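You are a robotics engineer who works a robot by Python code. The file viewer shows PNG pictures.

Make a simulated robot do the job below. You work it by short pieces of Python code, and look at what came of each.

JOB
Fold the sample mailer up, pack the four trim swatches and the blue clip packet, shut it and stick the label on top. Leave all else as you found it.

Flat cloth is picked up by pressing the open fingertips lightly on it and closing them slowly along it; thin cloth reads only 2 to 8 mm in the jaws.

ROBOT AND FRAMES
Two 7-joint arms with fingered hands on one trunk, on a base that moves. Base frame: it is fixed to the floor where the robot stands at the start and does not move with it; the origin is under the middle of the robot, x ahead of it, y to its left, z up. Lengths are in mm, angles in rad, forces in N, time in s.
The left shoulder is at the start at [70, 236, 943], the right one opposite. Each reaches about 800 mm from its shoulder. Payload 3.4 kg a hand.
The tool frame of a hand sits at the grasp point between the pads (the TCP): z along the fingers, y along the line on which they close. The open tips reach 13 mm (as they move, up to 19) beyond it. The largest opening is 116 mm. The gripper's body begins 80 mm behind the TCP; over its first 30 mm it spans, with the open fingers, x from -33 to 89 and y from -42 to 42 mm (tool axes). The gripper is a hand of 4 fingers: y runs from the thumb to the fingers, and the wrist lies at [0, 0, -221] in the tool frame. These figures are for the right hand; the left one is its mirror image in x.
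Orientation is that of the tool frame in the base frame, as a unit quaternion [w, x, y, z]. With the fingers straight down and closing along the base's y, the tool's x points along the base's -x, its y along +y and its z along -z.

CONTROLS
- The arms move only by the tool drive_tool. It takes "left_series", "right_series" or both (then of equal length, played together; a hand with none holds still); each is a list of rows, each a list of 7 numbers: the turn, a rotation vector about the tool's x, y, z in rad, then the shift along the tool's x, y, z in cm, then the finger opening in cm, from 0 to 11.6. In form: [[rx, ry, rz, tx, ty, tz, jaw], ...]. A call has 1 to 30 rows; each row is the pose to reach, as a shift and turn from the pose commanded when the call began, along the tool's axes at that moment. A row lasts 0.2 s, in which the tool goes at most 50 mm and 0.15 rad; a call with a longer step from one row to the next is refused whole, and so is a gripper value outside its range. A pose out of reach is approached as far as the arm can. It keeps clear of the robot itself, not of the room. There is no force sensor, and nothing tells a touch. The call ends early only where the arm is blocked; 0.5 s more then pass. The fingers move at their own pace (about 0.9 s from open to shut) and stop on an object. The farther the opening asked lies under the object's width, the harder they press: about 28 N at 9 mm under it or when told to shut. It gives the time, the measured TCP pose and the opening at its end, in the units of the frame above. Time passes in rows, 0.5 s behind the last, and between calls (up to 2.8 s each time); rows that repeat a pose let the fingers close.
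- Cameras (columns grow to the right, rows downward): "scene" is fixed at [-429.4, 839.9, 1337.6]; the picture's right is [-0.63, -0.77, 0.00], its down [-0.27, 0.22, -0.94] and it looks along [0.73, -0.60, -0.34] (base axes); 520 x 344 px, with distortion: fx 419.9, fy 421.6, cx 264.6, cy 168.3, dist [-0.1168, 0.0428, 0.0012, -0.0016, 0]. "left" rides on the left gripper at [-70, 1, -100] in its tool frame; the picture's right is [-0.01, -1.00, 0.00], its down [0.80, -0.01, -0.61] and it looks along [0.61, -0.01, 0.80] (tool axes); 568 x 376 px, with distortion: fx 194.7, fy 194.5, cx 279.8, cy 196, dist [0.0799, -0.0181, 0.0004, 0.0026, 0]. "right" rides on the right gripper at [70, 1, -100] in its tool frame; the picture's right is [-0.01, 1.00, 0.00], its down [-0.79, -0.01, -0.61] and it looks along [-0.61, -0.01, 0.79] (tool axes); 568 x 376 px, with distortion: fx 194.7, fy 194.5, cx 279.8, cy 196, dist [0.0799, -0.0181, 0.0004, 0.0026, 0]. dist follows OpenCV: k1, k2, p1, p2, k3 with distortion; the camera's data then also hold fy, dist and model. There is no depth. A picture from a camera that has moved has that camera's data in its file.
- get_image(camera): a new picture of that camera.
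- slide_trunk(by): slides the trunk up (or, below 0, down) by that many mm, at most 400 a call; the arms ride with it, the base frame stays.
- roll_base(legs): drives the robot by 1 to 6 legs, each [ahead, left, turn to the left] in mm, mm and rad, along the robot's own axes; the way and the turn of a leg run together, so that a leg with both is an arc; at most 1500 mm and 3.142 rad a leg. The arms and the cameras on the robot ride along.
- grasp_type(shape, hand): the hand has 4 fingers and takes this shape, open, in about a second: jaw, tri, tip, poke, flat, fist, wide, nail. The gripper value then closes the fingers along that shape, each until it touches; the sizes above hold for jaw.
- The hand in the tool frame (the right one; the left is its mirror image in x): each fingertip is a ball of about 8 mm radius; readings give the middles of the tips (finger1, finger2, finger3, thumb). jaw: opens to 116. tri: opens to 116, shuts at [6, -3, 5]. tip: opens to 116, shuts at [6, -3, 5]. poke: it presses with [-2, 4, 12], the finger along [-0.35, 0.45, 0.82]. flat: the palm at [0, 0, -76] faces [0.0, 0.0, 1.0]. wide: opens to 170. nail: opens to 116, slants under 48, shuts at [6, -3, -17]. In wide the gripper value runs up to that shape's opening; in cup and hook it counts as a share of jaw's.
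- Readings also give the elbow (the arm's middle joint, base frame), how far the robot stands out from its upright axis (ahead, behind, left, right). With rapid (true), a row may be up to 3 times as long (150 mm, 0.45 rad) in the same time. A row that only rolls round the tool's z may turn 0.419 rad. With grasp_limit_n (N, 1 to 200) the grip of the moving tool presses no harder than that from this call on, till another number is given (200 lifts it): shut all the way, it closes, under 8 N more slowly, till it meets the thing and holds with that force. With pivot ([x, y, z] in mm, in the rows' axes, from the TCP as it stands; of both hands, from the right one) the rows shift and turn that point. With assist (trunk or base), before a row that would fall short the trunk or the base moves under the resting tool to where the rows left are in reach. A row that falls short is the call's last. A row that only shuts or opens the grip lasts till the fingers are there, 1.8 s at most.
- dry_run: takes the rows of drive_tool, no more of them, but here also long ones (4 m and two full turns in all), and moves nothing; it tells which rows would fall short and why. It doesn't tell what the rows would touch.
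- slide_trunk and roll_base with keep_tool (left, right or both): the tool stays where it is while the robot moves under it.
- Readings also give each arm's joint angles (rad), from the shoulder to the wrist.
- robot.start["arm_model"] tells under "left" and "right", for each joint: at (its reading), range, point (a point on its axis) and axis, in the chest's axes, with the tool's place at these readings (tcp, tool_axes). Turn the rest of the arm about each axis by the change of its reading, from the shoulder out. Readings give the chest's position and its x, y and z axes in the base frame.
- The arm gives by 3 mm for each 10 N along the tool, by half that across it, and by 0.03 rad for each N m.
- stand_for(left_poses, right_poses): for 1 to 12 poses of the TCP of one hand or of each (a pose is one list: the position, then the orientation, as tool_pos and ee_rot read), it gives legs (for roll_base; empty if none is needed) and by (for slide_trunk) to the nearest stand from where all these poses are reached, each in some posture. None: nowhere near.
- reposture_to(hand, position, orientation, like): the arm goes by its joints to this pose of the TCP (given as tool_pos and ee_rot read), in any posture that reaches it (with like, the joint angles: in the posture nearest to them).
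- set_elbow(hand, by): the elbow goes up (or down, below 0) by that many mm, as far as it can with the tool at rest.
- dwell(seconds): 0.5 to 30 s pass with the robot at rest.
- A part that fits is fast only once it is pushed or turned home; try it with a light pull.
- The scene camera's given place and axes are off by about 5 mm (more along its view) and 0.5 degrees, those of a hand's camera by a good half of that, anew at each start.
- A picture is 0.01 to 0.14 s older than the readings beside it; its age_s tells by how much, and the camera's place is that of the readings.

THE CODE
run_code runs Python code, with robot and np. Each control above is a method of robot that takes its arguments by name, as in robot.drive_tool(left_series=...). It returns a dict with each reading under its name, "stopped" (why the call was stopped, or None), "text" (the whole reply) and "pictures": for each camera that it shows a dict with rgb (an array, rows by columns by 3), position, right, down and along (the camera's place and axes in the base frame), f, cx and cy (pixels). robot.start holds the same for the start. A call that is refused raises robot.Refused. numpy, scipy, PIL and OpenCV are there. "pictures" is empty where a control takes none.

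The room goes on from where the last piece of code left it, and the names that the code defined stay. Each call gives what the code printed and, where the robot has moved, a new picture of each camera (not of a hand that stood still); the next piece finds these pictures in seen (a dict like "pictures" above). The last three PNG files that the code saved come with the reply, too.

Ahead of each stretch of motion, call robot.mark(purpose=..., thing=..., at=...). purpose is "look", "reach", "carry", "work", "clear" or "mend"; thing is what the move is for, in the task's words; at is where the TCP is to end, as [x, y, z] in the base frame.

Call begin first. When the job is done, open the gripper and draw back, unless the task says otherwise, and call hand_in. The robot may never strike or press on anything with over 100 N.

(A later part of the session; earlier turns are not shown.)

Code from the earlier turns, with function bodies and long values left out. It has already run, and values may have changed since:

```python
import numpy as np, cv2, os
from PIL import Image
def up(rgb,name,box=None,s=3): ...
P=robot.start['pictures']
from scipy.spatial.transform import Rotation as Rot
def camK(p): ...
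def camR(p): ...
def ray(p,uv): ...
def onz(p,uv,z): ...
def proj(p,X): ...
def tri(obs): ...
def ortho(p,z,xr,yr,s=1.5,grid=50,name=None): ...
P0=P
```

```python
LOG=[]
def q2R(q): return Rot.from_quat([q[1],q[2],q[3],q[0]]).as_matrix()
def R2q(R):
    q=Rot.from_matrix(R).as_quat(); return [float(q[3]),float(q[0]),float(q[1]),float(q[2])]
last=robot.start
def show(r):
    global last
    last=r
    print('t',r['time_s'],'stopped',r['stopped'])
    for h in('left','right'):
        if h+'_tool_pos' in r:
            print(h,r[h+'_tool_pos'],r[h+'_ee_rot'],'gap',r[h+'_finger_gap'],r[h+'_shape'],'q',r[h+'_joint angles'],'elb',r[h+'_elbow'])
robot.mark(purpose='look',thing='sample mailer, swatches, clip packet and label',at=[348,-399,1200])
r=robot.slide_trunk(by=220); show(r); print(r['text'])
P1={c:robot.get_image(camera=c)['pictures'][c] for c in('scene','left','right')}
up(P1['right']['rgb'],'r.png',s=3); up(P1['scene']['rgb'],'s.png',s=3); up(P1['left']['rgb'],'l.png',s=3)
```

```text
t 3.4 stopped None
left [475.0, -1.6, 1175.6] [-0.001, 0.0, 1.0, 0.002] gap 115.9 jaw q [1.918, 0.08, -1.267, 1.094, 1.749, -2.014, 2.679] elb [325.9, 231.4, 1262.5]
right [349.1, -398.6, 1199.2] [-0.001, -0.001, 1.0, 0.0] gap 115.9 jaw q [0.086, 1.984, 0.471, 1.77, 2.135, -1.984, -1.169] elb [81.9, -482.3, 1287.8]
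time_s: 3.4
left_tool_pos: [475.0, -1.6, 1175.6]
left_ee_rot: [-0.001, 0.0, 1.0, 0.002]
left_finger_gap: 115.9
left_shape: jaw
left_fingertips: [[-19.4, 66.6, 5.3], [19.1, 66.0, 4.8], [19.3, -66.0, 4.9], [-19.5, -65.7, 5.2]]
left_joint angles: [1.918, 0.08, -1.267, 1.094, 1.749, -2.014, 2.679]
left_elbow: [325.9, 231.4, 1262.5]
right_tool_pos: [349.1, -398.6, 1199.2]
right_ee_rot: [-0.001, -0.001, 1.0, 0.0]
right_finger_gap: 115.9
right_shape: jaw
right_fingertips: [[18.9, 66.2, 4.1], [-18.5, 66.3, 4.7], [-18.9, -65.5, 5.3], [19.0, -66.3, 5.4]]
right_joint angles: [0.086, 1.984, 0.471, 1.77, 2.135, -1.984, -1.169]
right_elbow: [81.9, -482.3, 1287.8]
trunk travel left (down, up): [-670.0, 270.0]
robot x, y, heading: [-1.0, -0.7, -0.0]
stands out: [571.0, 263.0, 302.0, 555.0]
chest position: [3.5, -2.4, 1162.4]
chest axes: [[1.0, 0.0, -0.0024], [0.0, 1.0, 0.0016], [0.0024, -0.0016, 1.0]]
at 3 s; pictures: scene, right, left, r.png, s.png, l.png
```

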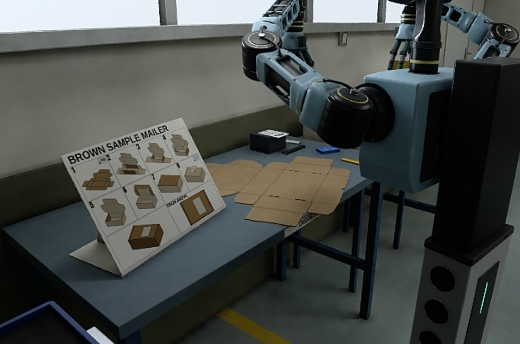

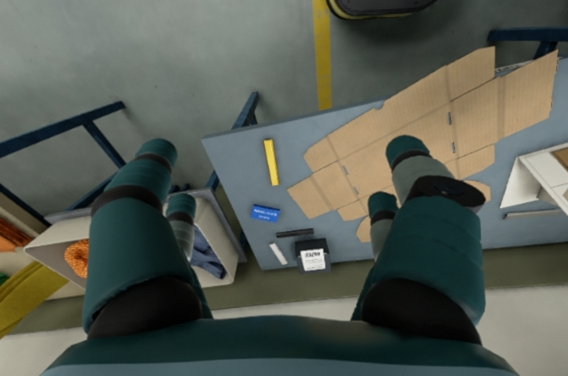

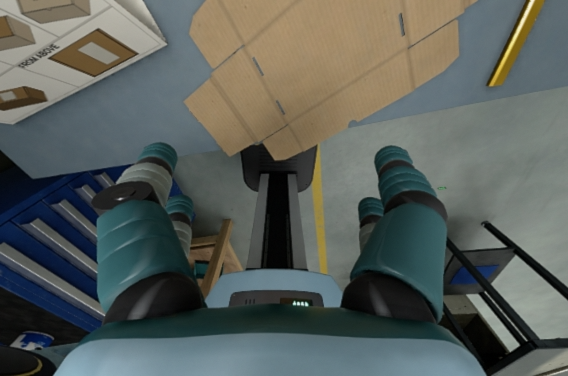

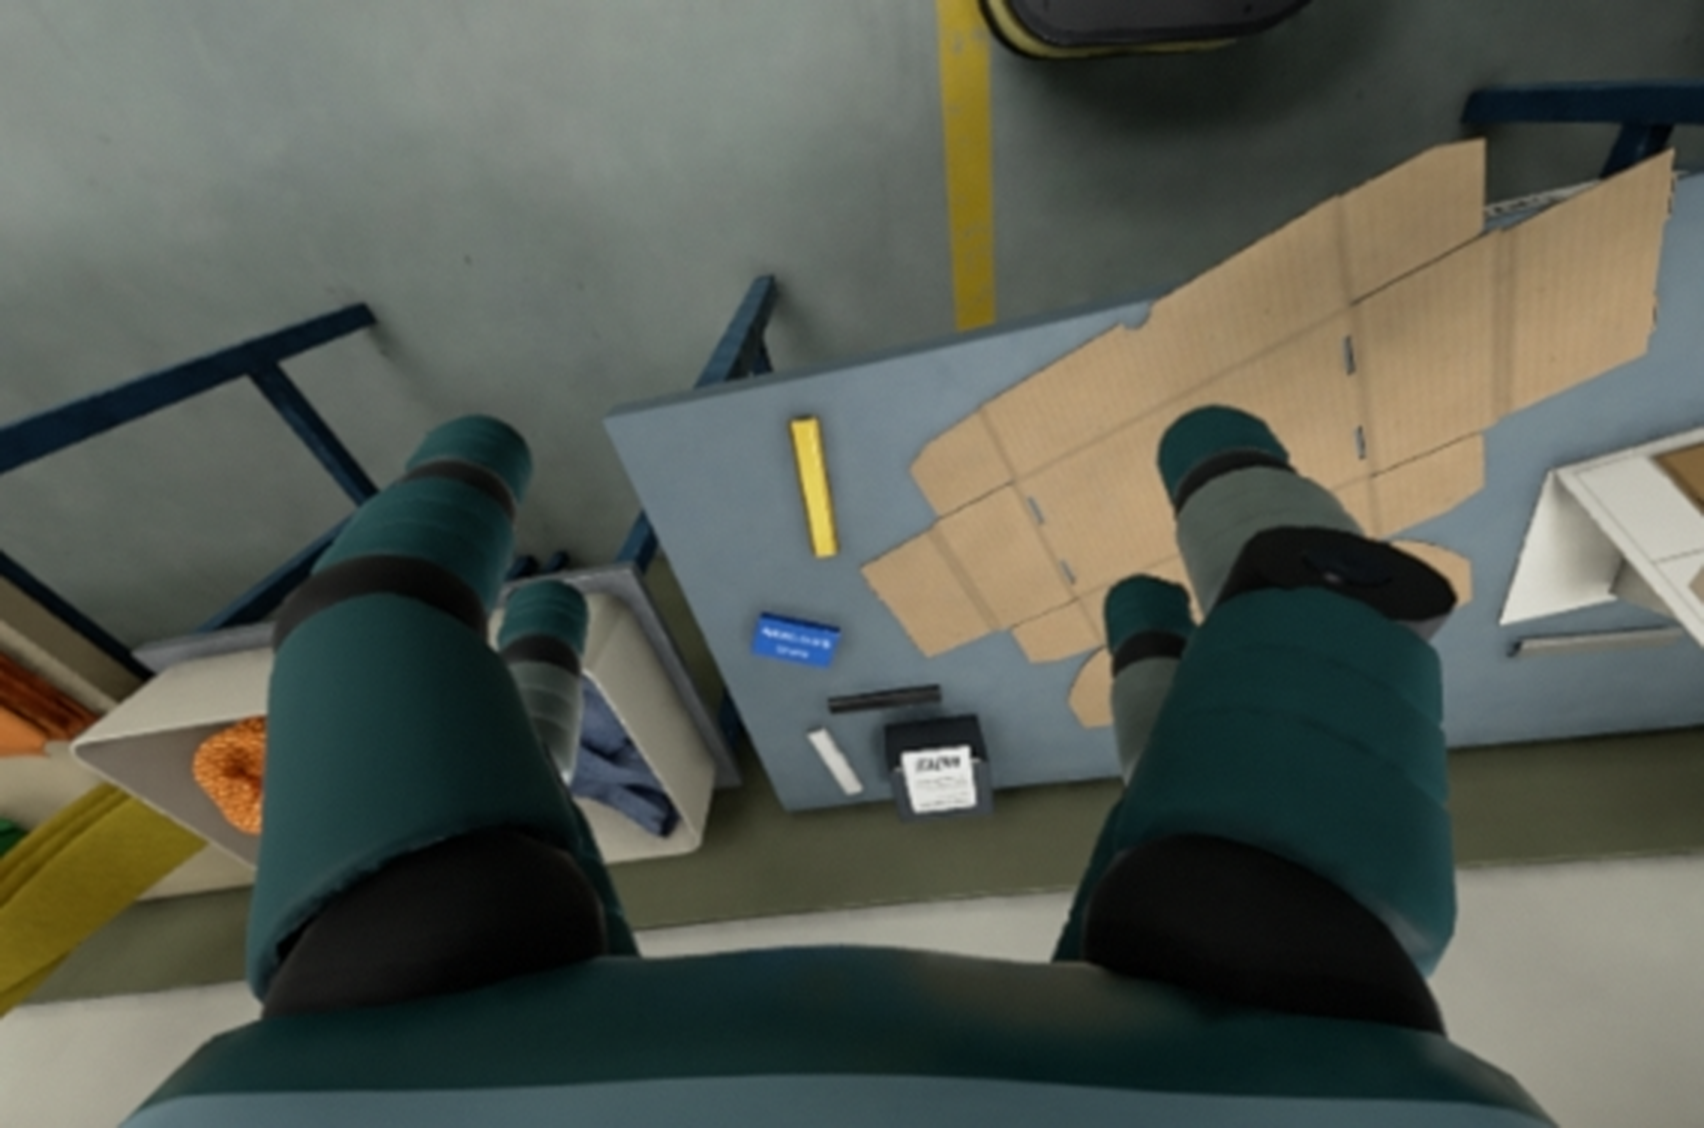

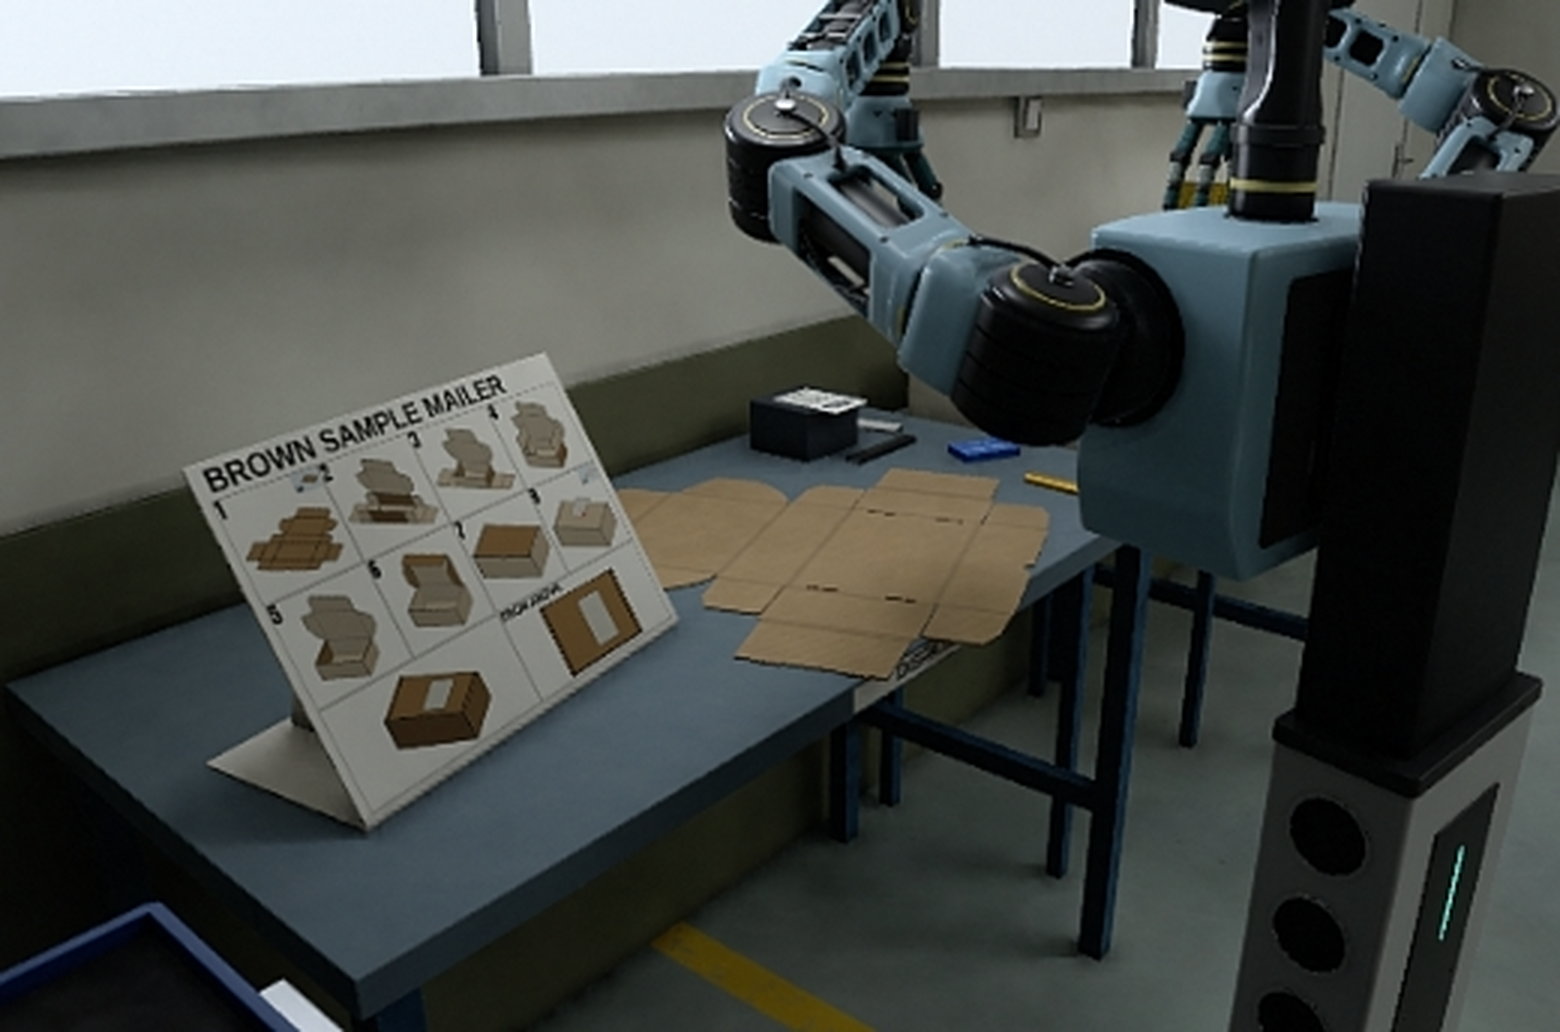

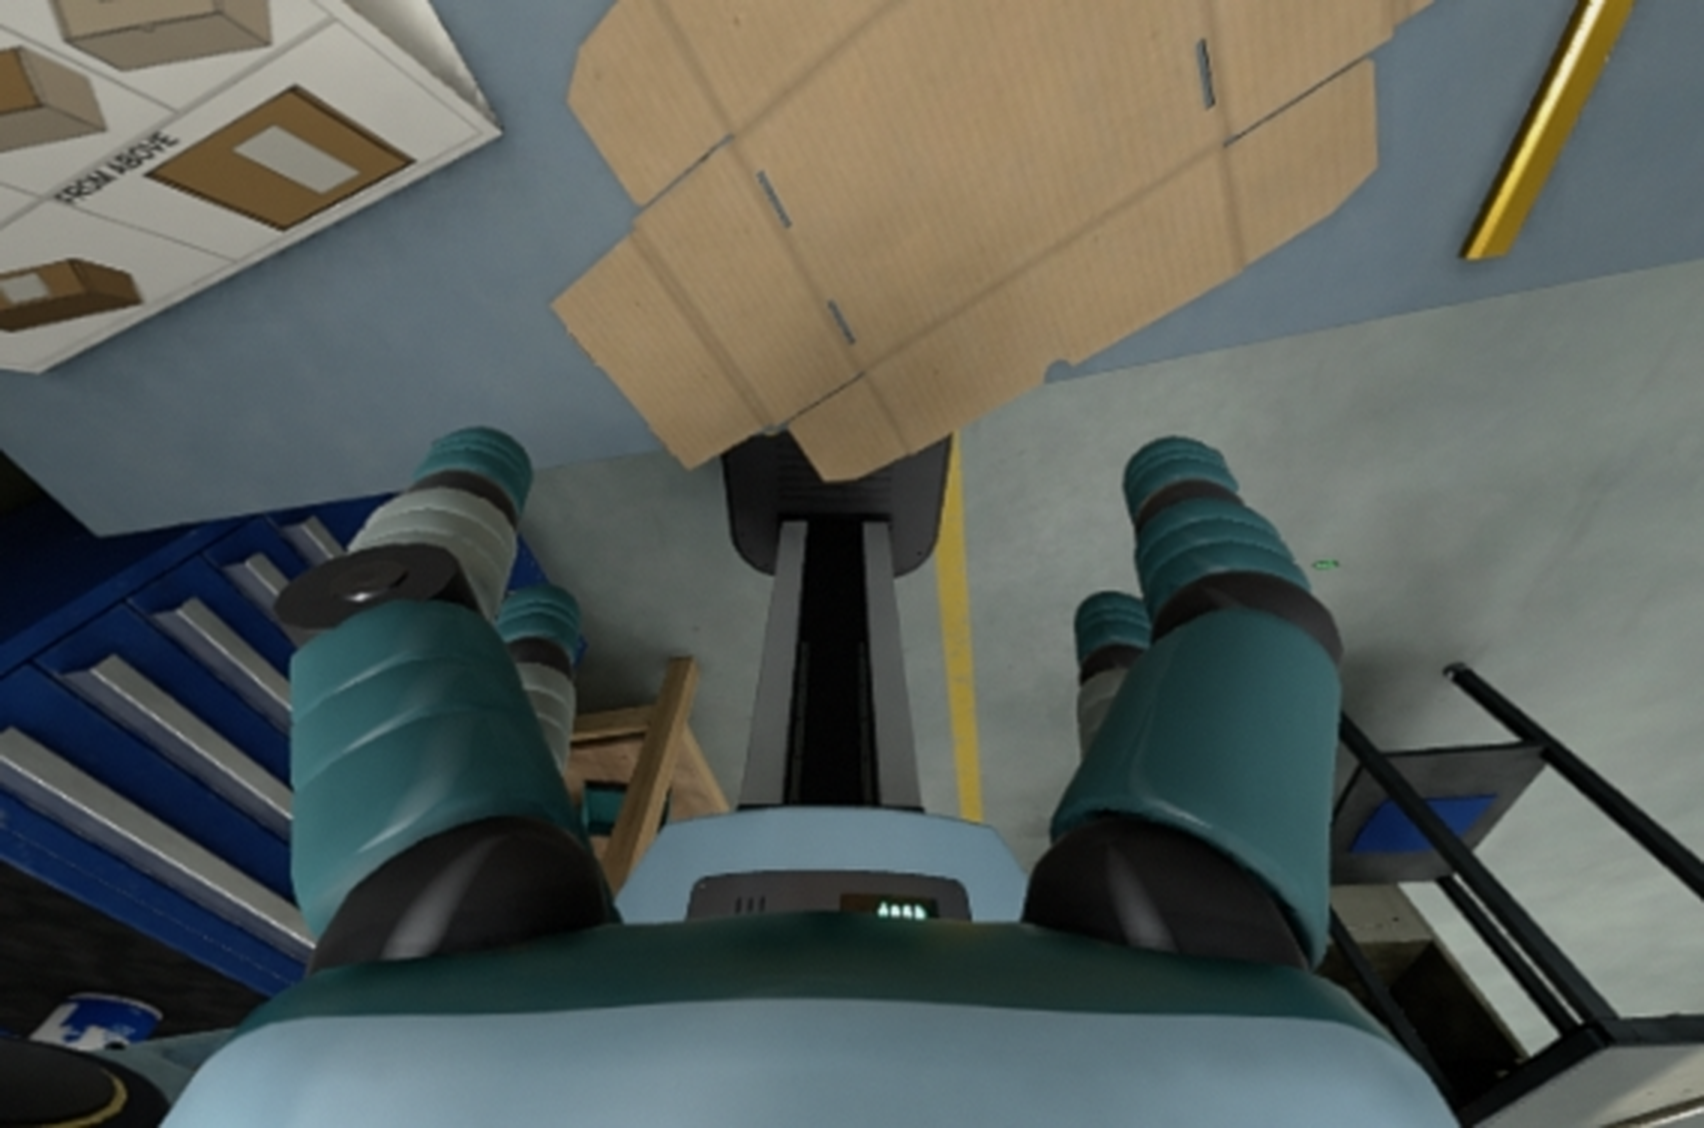

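```python
ortho(P1['right'],800,(200,1150),(-700,700),s=1.1,name='o_right.png')
ortho(P1['left'],801,(250,650),(-400,300),s=2.2,name='o_left.png')
up(P1['scene']['rgb'],'s.png',(190,115,380,245),8)
```

```text
at 3 s; pictures: o_right.png, o_left.png, s.png
```

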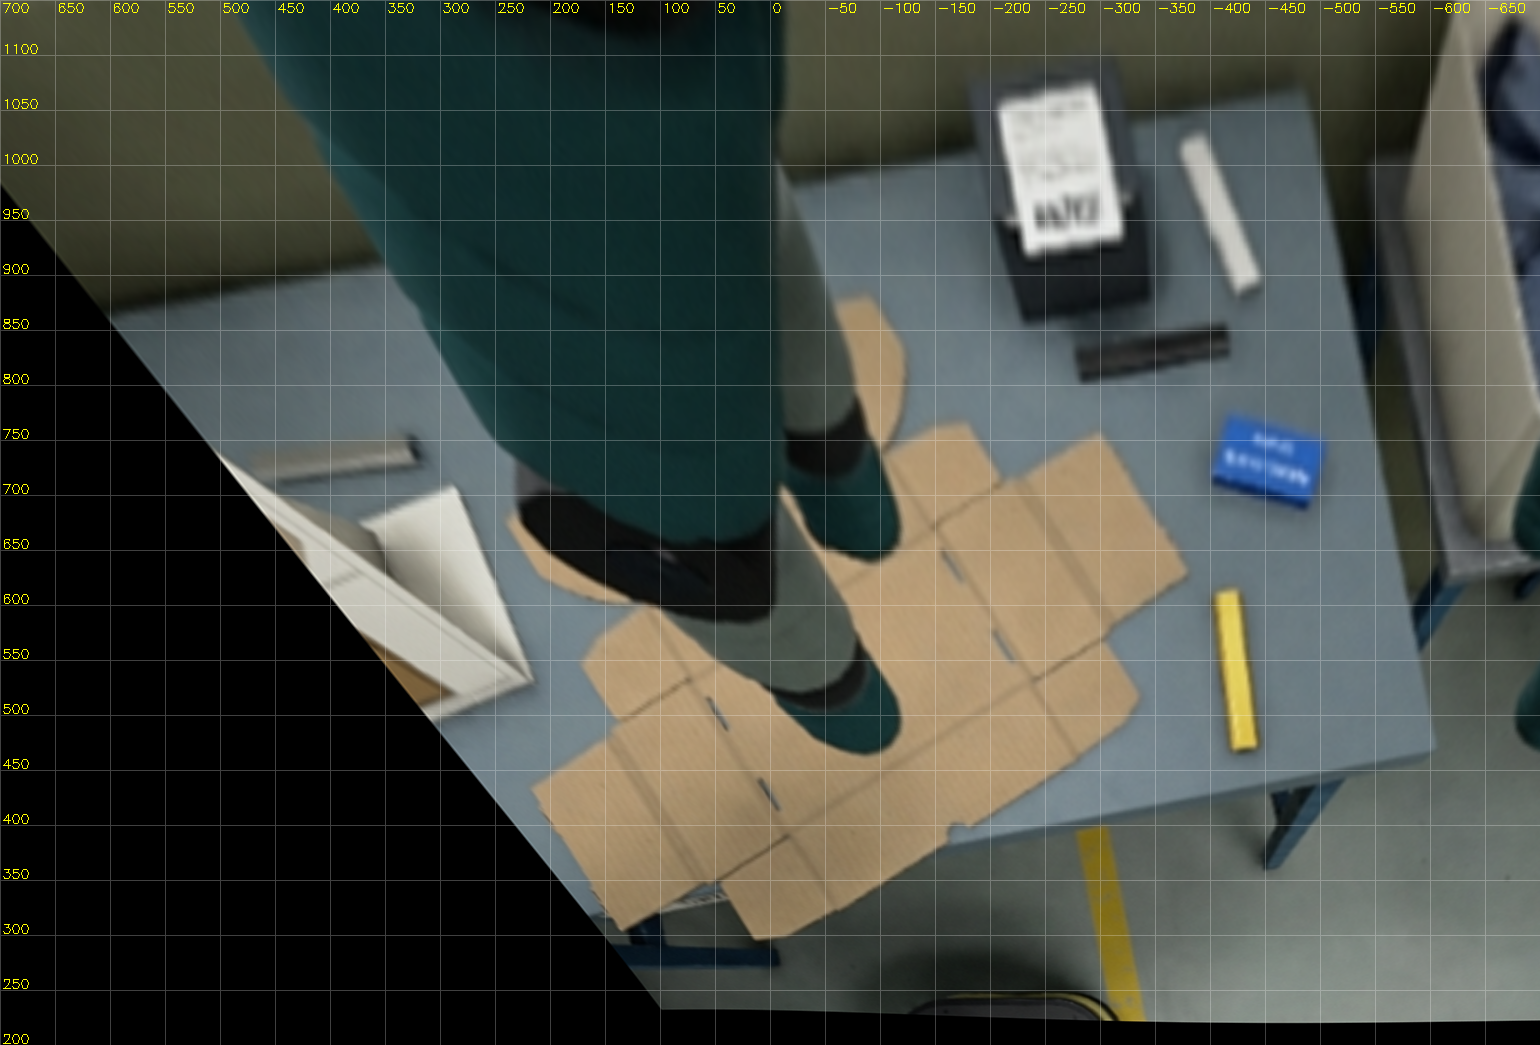

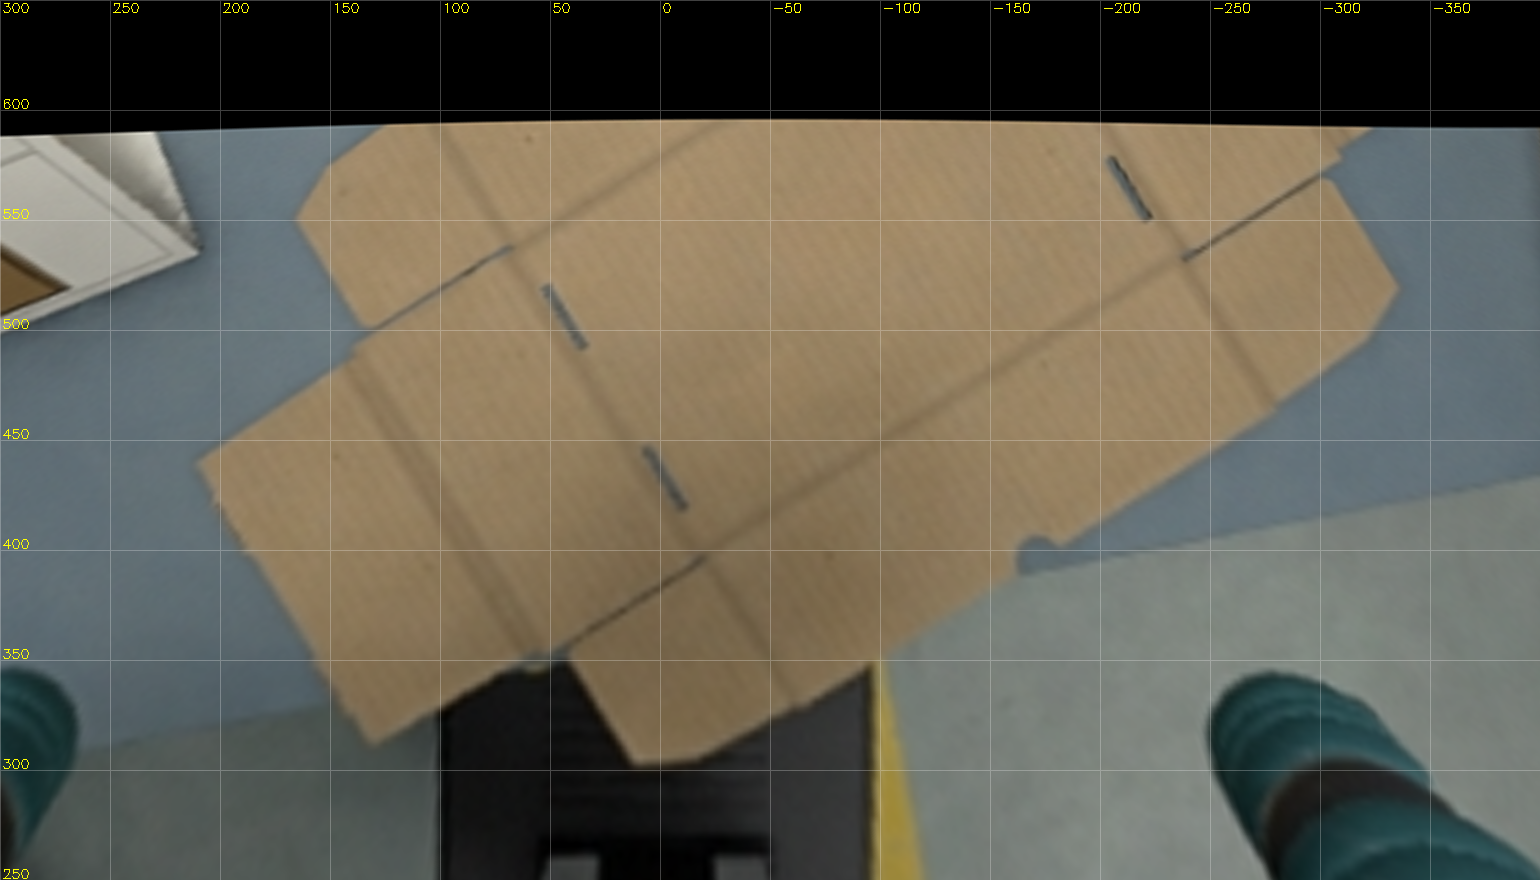

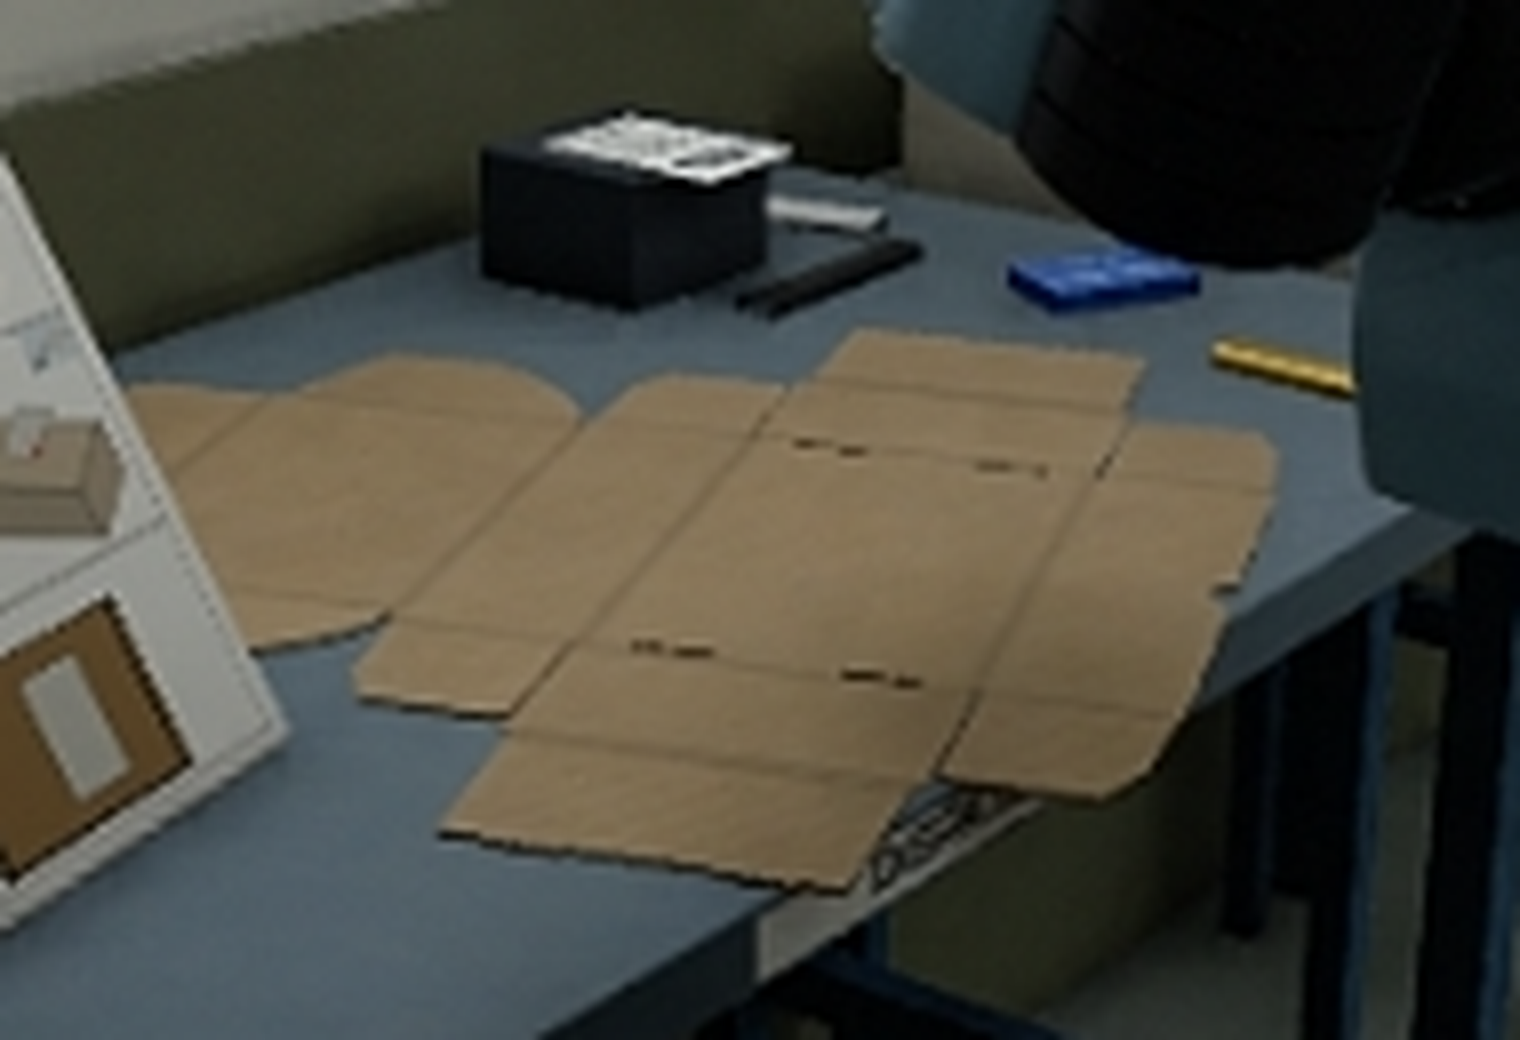

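```python
from scipy.optimize import least_squares, minimize
def samp(p,X):
    uv=proj(p,X).astype(np.float32)
    g=p['rgb'].astype(np.float32)
    from scipy.ndimage import map_coordinates
    return np.stack([map_coordinates(g[...,k],[uv[:,1],uv[:,0]],order=1,mode='constant',cval=np.nan) for k in range(3)],1)
def ncc(a,b):
    m=np.isfinite(a)&np.isfinite(b);a=a[m]-a[m].mean();b=b[m]-b[m].mean();return (a*b).sum()/np.sqrt((a*a).sum()*(b*b).sum())
def zmatch(pa,pb,xr,yr,zs):
    XX,YY=np.meshgrid(np.arange(*xr,1.),np.arange(*yr,1.))
    o=[]
    for z in zs:
        X=np.c_[XX.ravel(),YY.ravel(),np.full(XX.size,z)]
        a=samp(pa,X);b=samp(pb,X)
        o.append(ncc(a[:,0]-.5*a[:,2],b[:,0]-.5*b[:,2]))
    i=int(np.argmax(o));return zs[i],round(o[i],3)
zs=np.arange(785,815,.5)
print('left',zmatch(P0['left'],P1['left'],(450,560),(100,200),zs),zmatch(P0['left'],P1['left'],(430,500),(-310,-220),zs),zmatch(P0['left'],P1['left'],(298,345),(-40,40),zs), zmatch(P0['left'],P1['left'],(400,545),(-20,75),zs))
print('right',zmatch(P0['right'],P1['right'],(600,770),(-390,-230),zs),zmatch(P0['right'],P1['right'],(460,580),(-350,-270),zs),zmatch(P0['right'],P1['right'],(400,530),(-10,70),zs))
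print('table edge L',zmatch(P0['left'],P1['left'],(395,425),(-340,-260),zs))
ortho(P0['left'],801,(280,580),(-330,240),s=2.7,name='o_left.png')
```

```text
left (np.float64(804.0), np.float32(0.989)) (np.float64(801.5), np.float32(0.998)) (np.float64(800.0), np.float32(0.98)) (np.float64(799.0), np.float32(0.937))
right (np.float64(807.0), np.float32(0.997)) (np.float64(807.5), np.float32(0.992)) (np.float64(804.5), np.float32(0.55))
table edge L (np.float64(797.0), np.float32(0.991))
at 3 s; pictures: o_left.png
```

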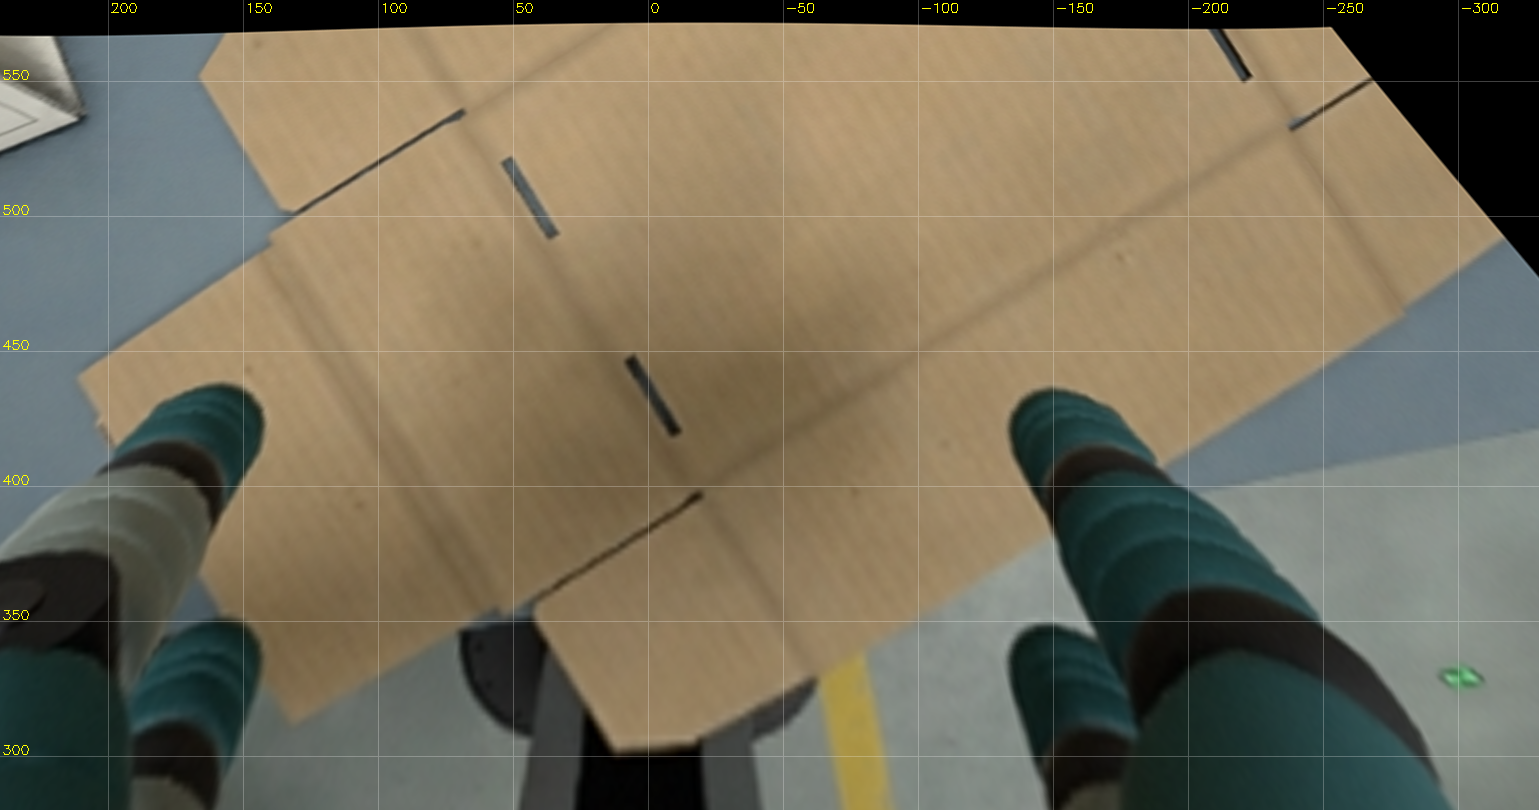

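```python
def u3(x,y): return (x/3-1/3,y/3-1/3)
def u8(x,y): return (190+(x+.5)/8-.5,115+(y+.5)/8-.5)
OBS=[('left',P0['left'],dict(A=u3(877,513),B=u3(637,141),C=u3(1562,154),E=u3(351,417),F=u3(611,637),J=u3(311,70),K=u3(815,652))),
('left',P1['left'],dict(A=u3(862,374),B=u3(731,136),C=u3(1226,144),E=u3(552,305),F=u3(689,470),I=u3(1378,166),J=u3(568,100),K=u3(828,481))),
('right',P0['right'],dict(C=u3(1097,646),G=u3(867,741),H=u3(958,837),I=u3(942,627),A=u3(1683,418),B=u3(1645,647))),
('right',P1['right'],dict(A=u3(1352,304),B=u3(1372,475),C=u3(1012,485),D=u3(1077,598),E=u3(1647,353),F=u3(1674,149),G=u3(861,570),H=u3(927,657),I=u3(911,469),J=u3(1483,487),K=u3(1485,139))),
('scene',P1['scene'],dict(A=u8(977,690),B=u8(577,640),C=u8(1096,475),D=u8(755,432),E=u8(438,833),F=u8(850,890),G=u8(1143,358),H=u8(855,328),K=u8(1105,798),J=u8(355,695),I=u8(1262,432)))]
def corr(p,c):
    q=dict(p);R=camR(p);R2=Rot.from_rotvec(c[:3]).as_matrix()@R
    q['right'],q['down'],q['along']=R2; q['position']=np.array(p['position'])+np.array(c[3:])@R
    return q
names='ABCDEFGHIJK'
x0=[]
for n in names:
    x0+=list(np.mean([onz(p,o[n],801)[:2] for c,p,o in OBS if n in o],0))
x0=np.r_[x0,801,np.zeros(18)]
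ci={'left':0,'right':1,'scene':2}
def res(x):
    pts=x[:22].reshape(-1,2);z=x[22];C=x[23:].reshape(3,6);r=[]
    for c,p,o in OBS:
        q=corr(p,C[ci[c]])
        for n,uv in o.items(): r+=list((proj(q,[*pts[names.index(n)],z])[0]-uv)/0.6)
    r+=list((C[:2,:3]/0.004).ravel())+list((C[:2,3:]/2).ravel())+list(C[2,:3]/0.007)+list(C[2,3:]/[4,4,8])
    return np.array(r)
s=least_squares(res,x0,loss='soft_l1');x=s.x
print('z',x[22],'sd',np.sqrt(np.diag(np.linalg.inv(s.jac.T@s.jac)))[22],'rms',np.sqrt((s.fun**2).mean()))
CAL={c:x[23:].reshape(3,6)[i] for c,i in ci.items()};print(CAL)
pts=dict(zip(names,x[:22].reshape(-1,2)))
O=np.mean([pts[k] for k in 'ABCD'],0); v=(pts['A']-pts['C'])+(pts['B']-pts['D'])+2*(pts['F']-pts['G'])+2*(pts['E']-pts['H']); v/=np.linalg.norm(v); u=np.array([v[1],-v[0]])
print(O,np.degrees(np.arctan2(u[1],u[0])))
for k in names: print(k,pts[k].round(1),((pts[k]-O)@u).round(1),((pts[k]-O)@v).round(1))
```

```text
z 801.9214007211446 sd 2.0675211196663397 rms 0.6934713677699751
{'left': array([-1.90865187e-03, -2.10874571e-03,  7.68854788e-03,  2.44422096e+00,
        1.47890896e+00, -7.89362717e-01]), 'right': array([ 7.02810193e-03,  6.70127522e-03,  1.27442868e-04,  1.28278053e+00,
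       -5.03427861e-01,  1.91056474e+00]), 'scene': array([-4.45123863e-03,  2.26346080e-03, -2.24226723e-03, -1.68126602e+00,
        2.29655359e-02, -5.75040000e+00])}
[535.44662696 -86.6884123 ] 32.34609282348107
A [396.5 -22.2] -82.9 128.8
B [537.4  67.2] 84.0 128.9
C [ 534.3 -239.7] -82.8 -128.7
D [ 673.5 -152.1] 81.7 -129.1
E [438.3 209. ] 76.2 301.8
F [310.5 127.9] -75.2 301.6
G [ 634.5 -381.9] -74.3 -302.4
H [ 762.4 -302.4] 76.3 -303.7
I [ 521.9 -337.2] -145.5 -204.4
J [550.9 165. ] 147.7 204.3
K [301.9   8.5] -146.4 205.4
at 3 s; pictures: none, as the robot has not moved
```

```python
def cp(p,c): return corr(p,CAL[c])
def pic(c): return cp(robot.get_image(camera=c)['pictures'][c],c)
class Fr:
    def __init__(s,x,y,a,z=802.): s.o=np.array([x,y,z]);s.a=a;s.R=Rot.from_euler('z',a,degrees=True).as_matrix()
    def w(s,p): return s.o+np.array(p,float)@s.R.T
    def l(s,p): return (np.array(p,float)-s.o)@s.R
BF=Fr(535.4,-86.7,32.35)
def orthoF(p,F,h,ur,vr,s=2,grid=50,name=None):
    q=dict(p);q['position']=F.l(p['position'])
    for k in('right','down','along'): q[k]=np.array(p[k])@F.R
    return ortho(q,h,ur,vr,s,grid,name)
orthoF(cp(P1['scene'],'scene'),BF,0,(-200,450),(-350,350),s=1.8,name='a.png')
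orthoF(cp(P0['right'],'right'),BF,0,(-200,450),(-350,350),s=1.8,name='b.png')
orthoF(cp(P0['left'],'left'),BF,0,(-180,180),(-30,330),s=3.6,grid=20,name='c.png');
```

```text
at 3 s; pictures: a.png, b.png, c.png
```

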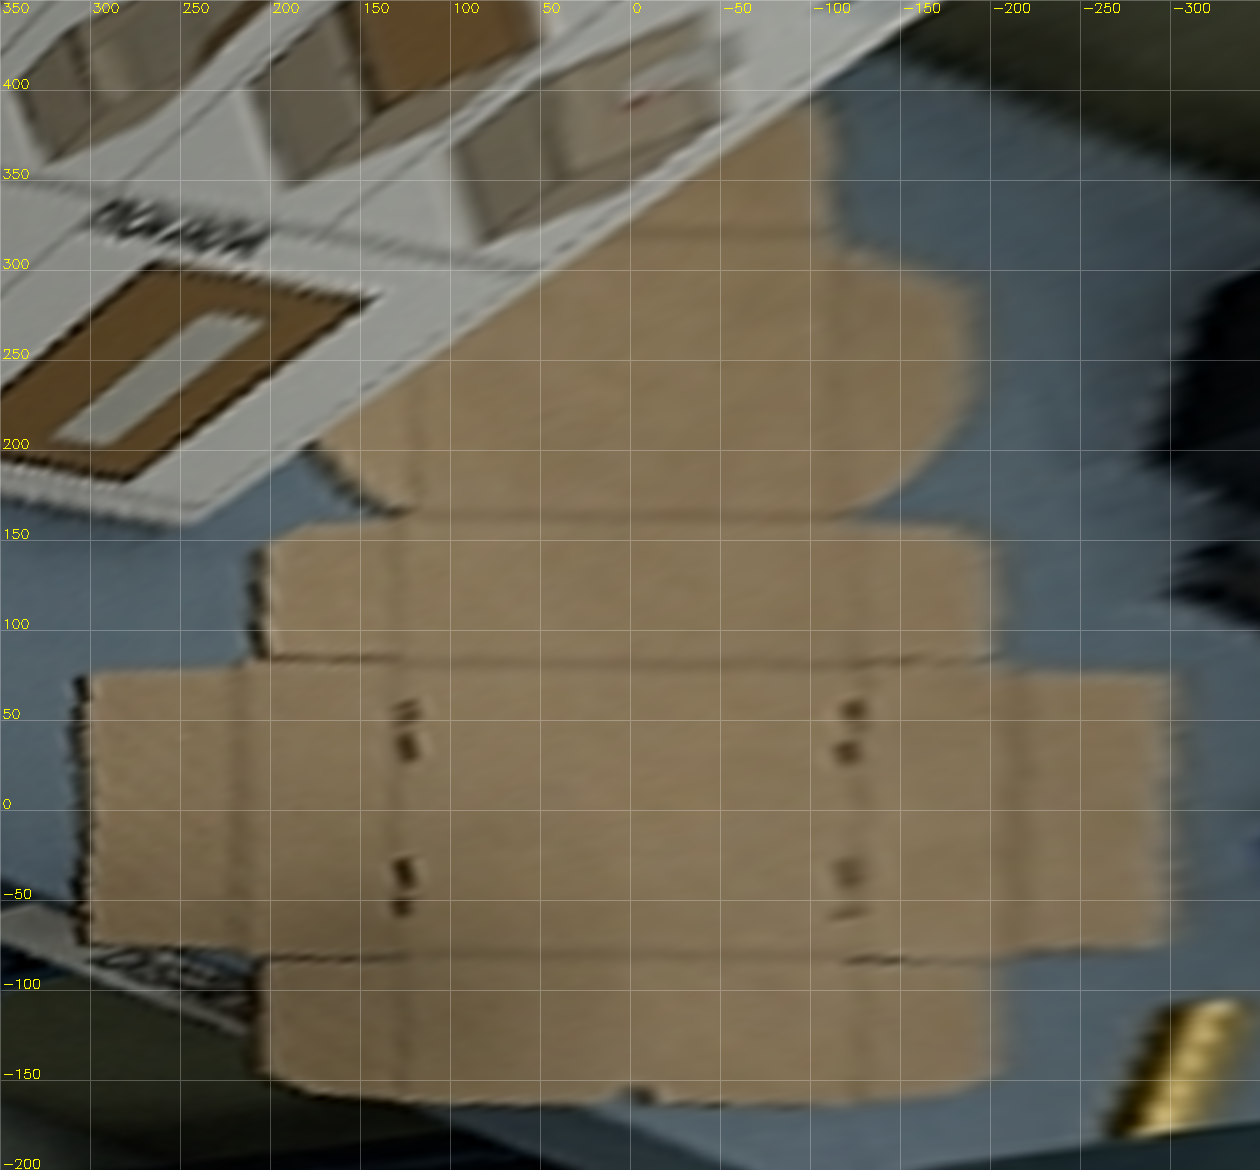

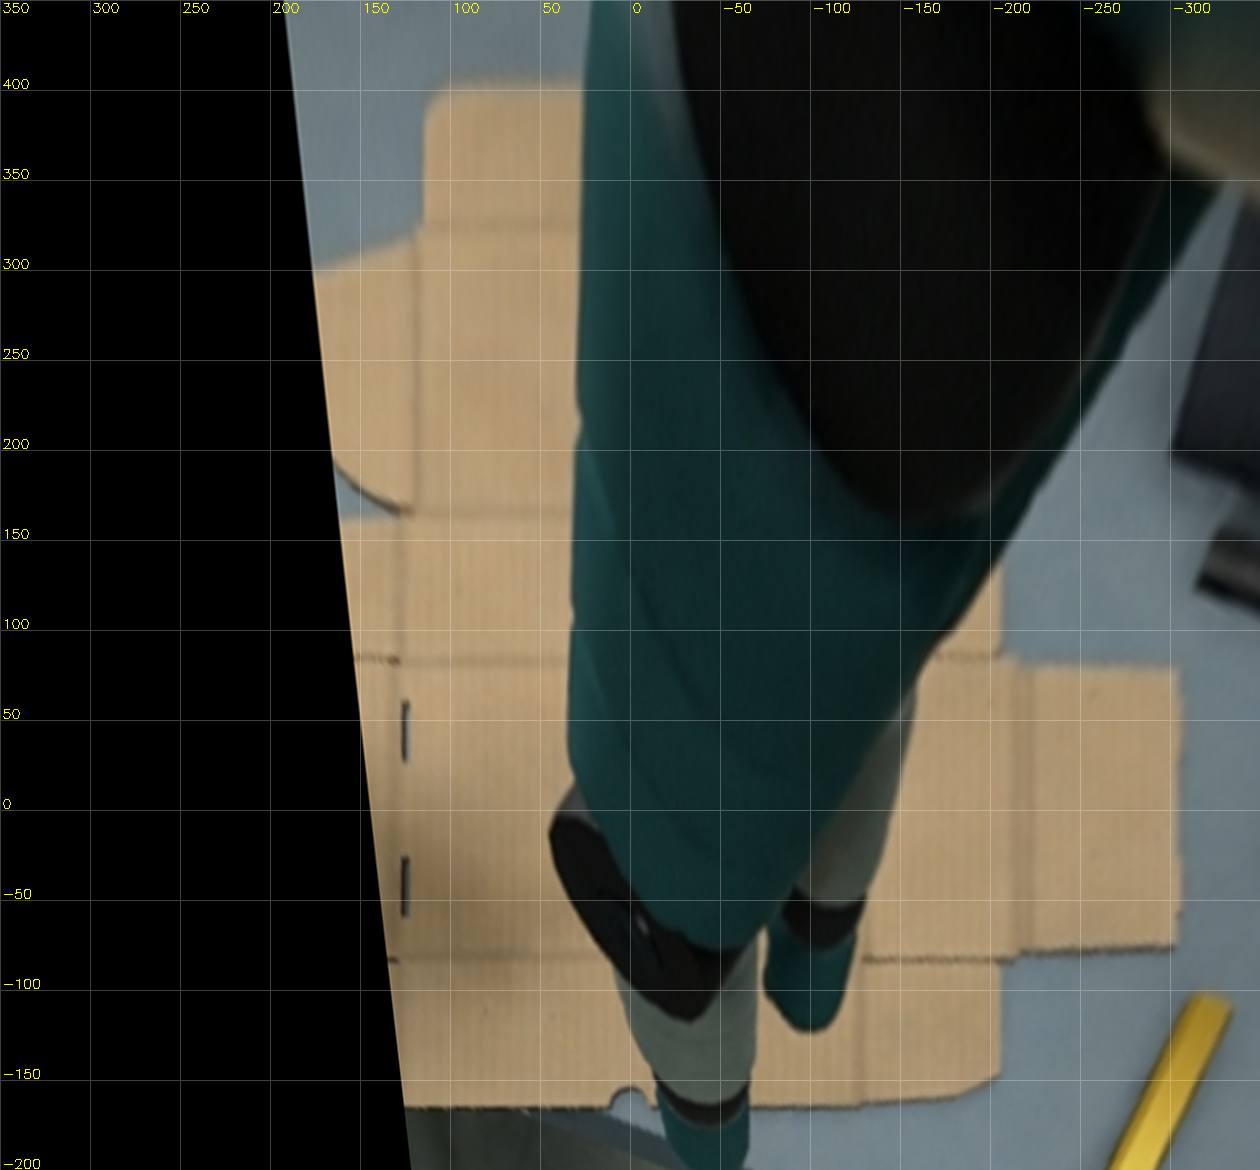

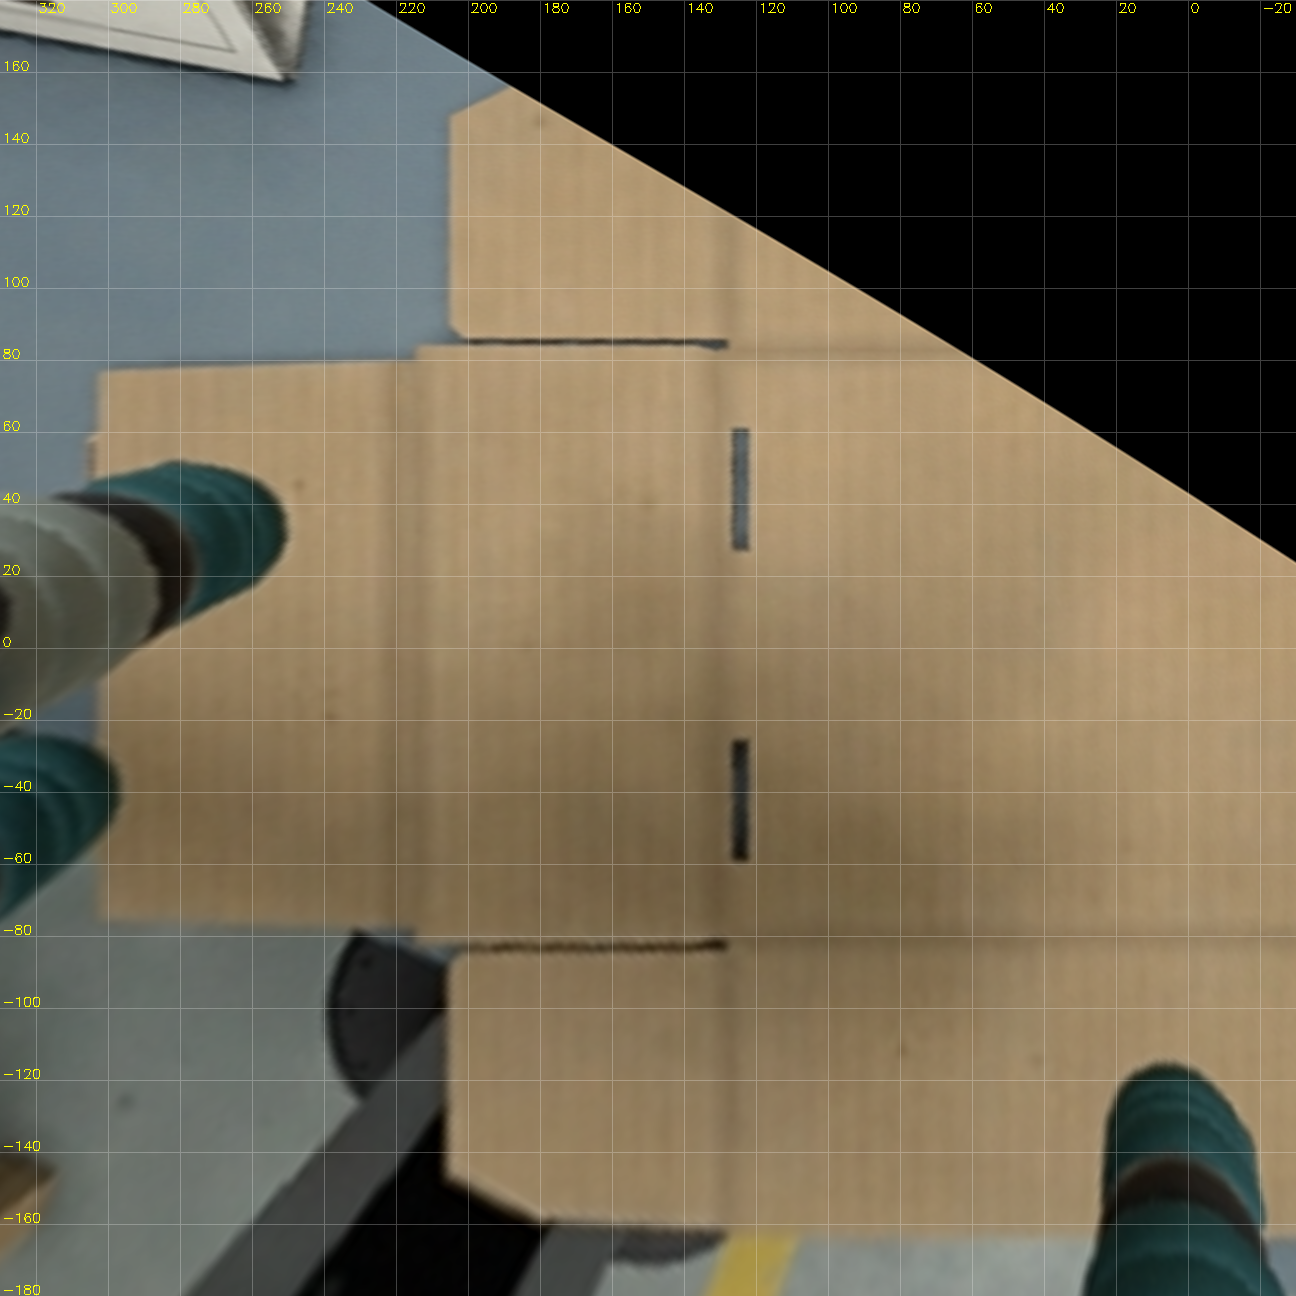

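```python
AM=robot.start['arm_model']
def rv(w):
    t=np.linalg.norm(w)
    if t<1e-12: return np.eye(3)
    k=w/t;K=np.array([[0,-k[2],k[1]],[k[2],0,-k[0]],[-k[1],k[0],0]]);return np.eye(3)+np.sin(t)*K+(1-np.cos(t))*K@K
MOD={h:dict(at=np.array(m['at']),rng=np.array(m['range']),pt=np.array(m['point']),ax=np.array(m['axis'])/np.linalg.norm(m['axis'],axis=1)[:,None],tcp=np.array(m['tcp']),R=np.array(m['tool_axes']).T) for h,m in AM.items()}
def fk(h,q):
    m=MOD[h];R=np.eye(3);t=np.zeros(3);P=[];A=[]
    for i in range(7):
        p=R@m['pt'][i]+t;a=R@m['ax'][i];P.append(p);A.append(a)
        Ri=rv(a*(q[i]-m['at'][i]));R=Ri@R;t=Ri@(t-p)+p
    return R@m['tcp']+t,R@m['R'],np.array(P),np.array(A)
def logR(R): return Rot.from_matrix(R).as_rotvec()
def ik(h,pos,R,q0,chest,it=60,center=0.02):
    # chest: (x,y,z,heading)
    m=MOD[h];Rc=rv(np.array([0,0,chest[3]]));pc=Rc.T@(np.array(pos)-chest[:3]);Rt=Rc.T@R;q=np.array(q0,float)
    mid=m['rng'].mean(1);half=(m['rng'][:,1]-m['rng'][:,0])/2
    for k in range(it):
        p,Rr,P,A=fk(h,q);e=np.r_[(pc-p)/300,logR(Rt@Rr.T)]
        J=np.r_[np.cross(A,p-P).T/300,A.T]
        Jp=J.T@np.linalg.inv(J@J.T+1e-3*np.eye(6))
        g=-((q-mid)/half)**5*center*10*(k<it-8)
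        dq=Jp@e+(np.eye(7)-Jp@J)@g
        n=np.abs(dq).max()
        if n>0.3:dq*=0.3/n
        q=np.clip(q+dq,m['rng'][:,0]+.02,m['rng'][:,1]-.02)
    p,Rr,P,A=fk(h,q)
    return q,np.linalg.norm(pc-p),np.linalg.norm(logR(Rt@Rr.T)),P@Rc.T+chest[:3]
for h in('left','right'):
    p,R,Pj,A=fk(h,last[h+'_joint angles']);print(p+last['chest position'],Pj.round(0))
ortho(cp(P1['right'],'right'),0,(-500,1100),(-1300,700),s=.6,grid=100,name='a.png')
ortho(cp(P1['left'],'left'),0,(-1200,500),(-1300,1000),s=.6,grid=100,name='b.png');
```

```text
[ 4.73485957e+02 -1.06047321e+00  1.17837149e+03] [[ 68. 171.   0.]
 [ 68. 237.  -0.]
 [145. 244.  28.]
 [323. 232. 102.]
 [386. 168. 149.]
 [469.   2. 237.]
 [470.   2. 182.]]
[ 345.60320757 -397.56485    1201.83760861] [[  68. -168.    0.]
 [  68. -235.    1.]
 [  65. -310.   33.]
 [  83. -480.  124.]
 [ 168. -469.  178.]
 [ 342. -395.  261.]
 [ 342. -395.  206.]]
at 3 s; pictures: a.png, b.png
```

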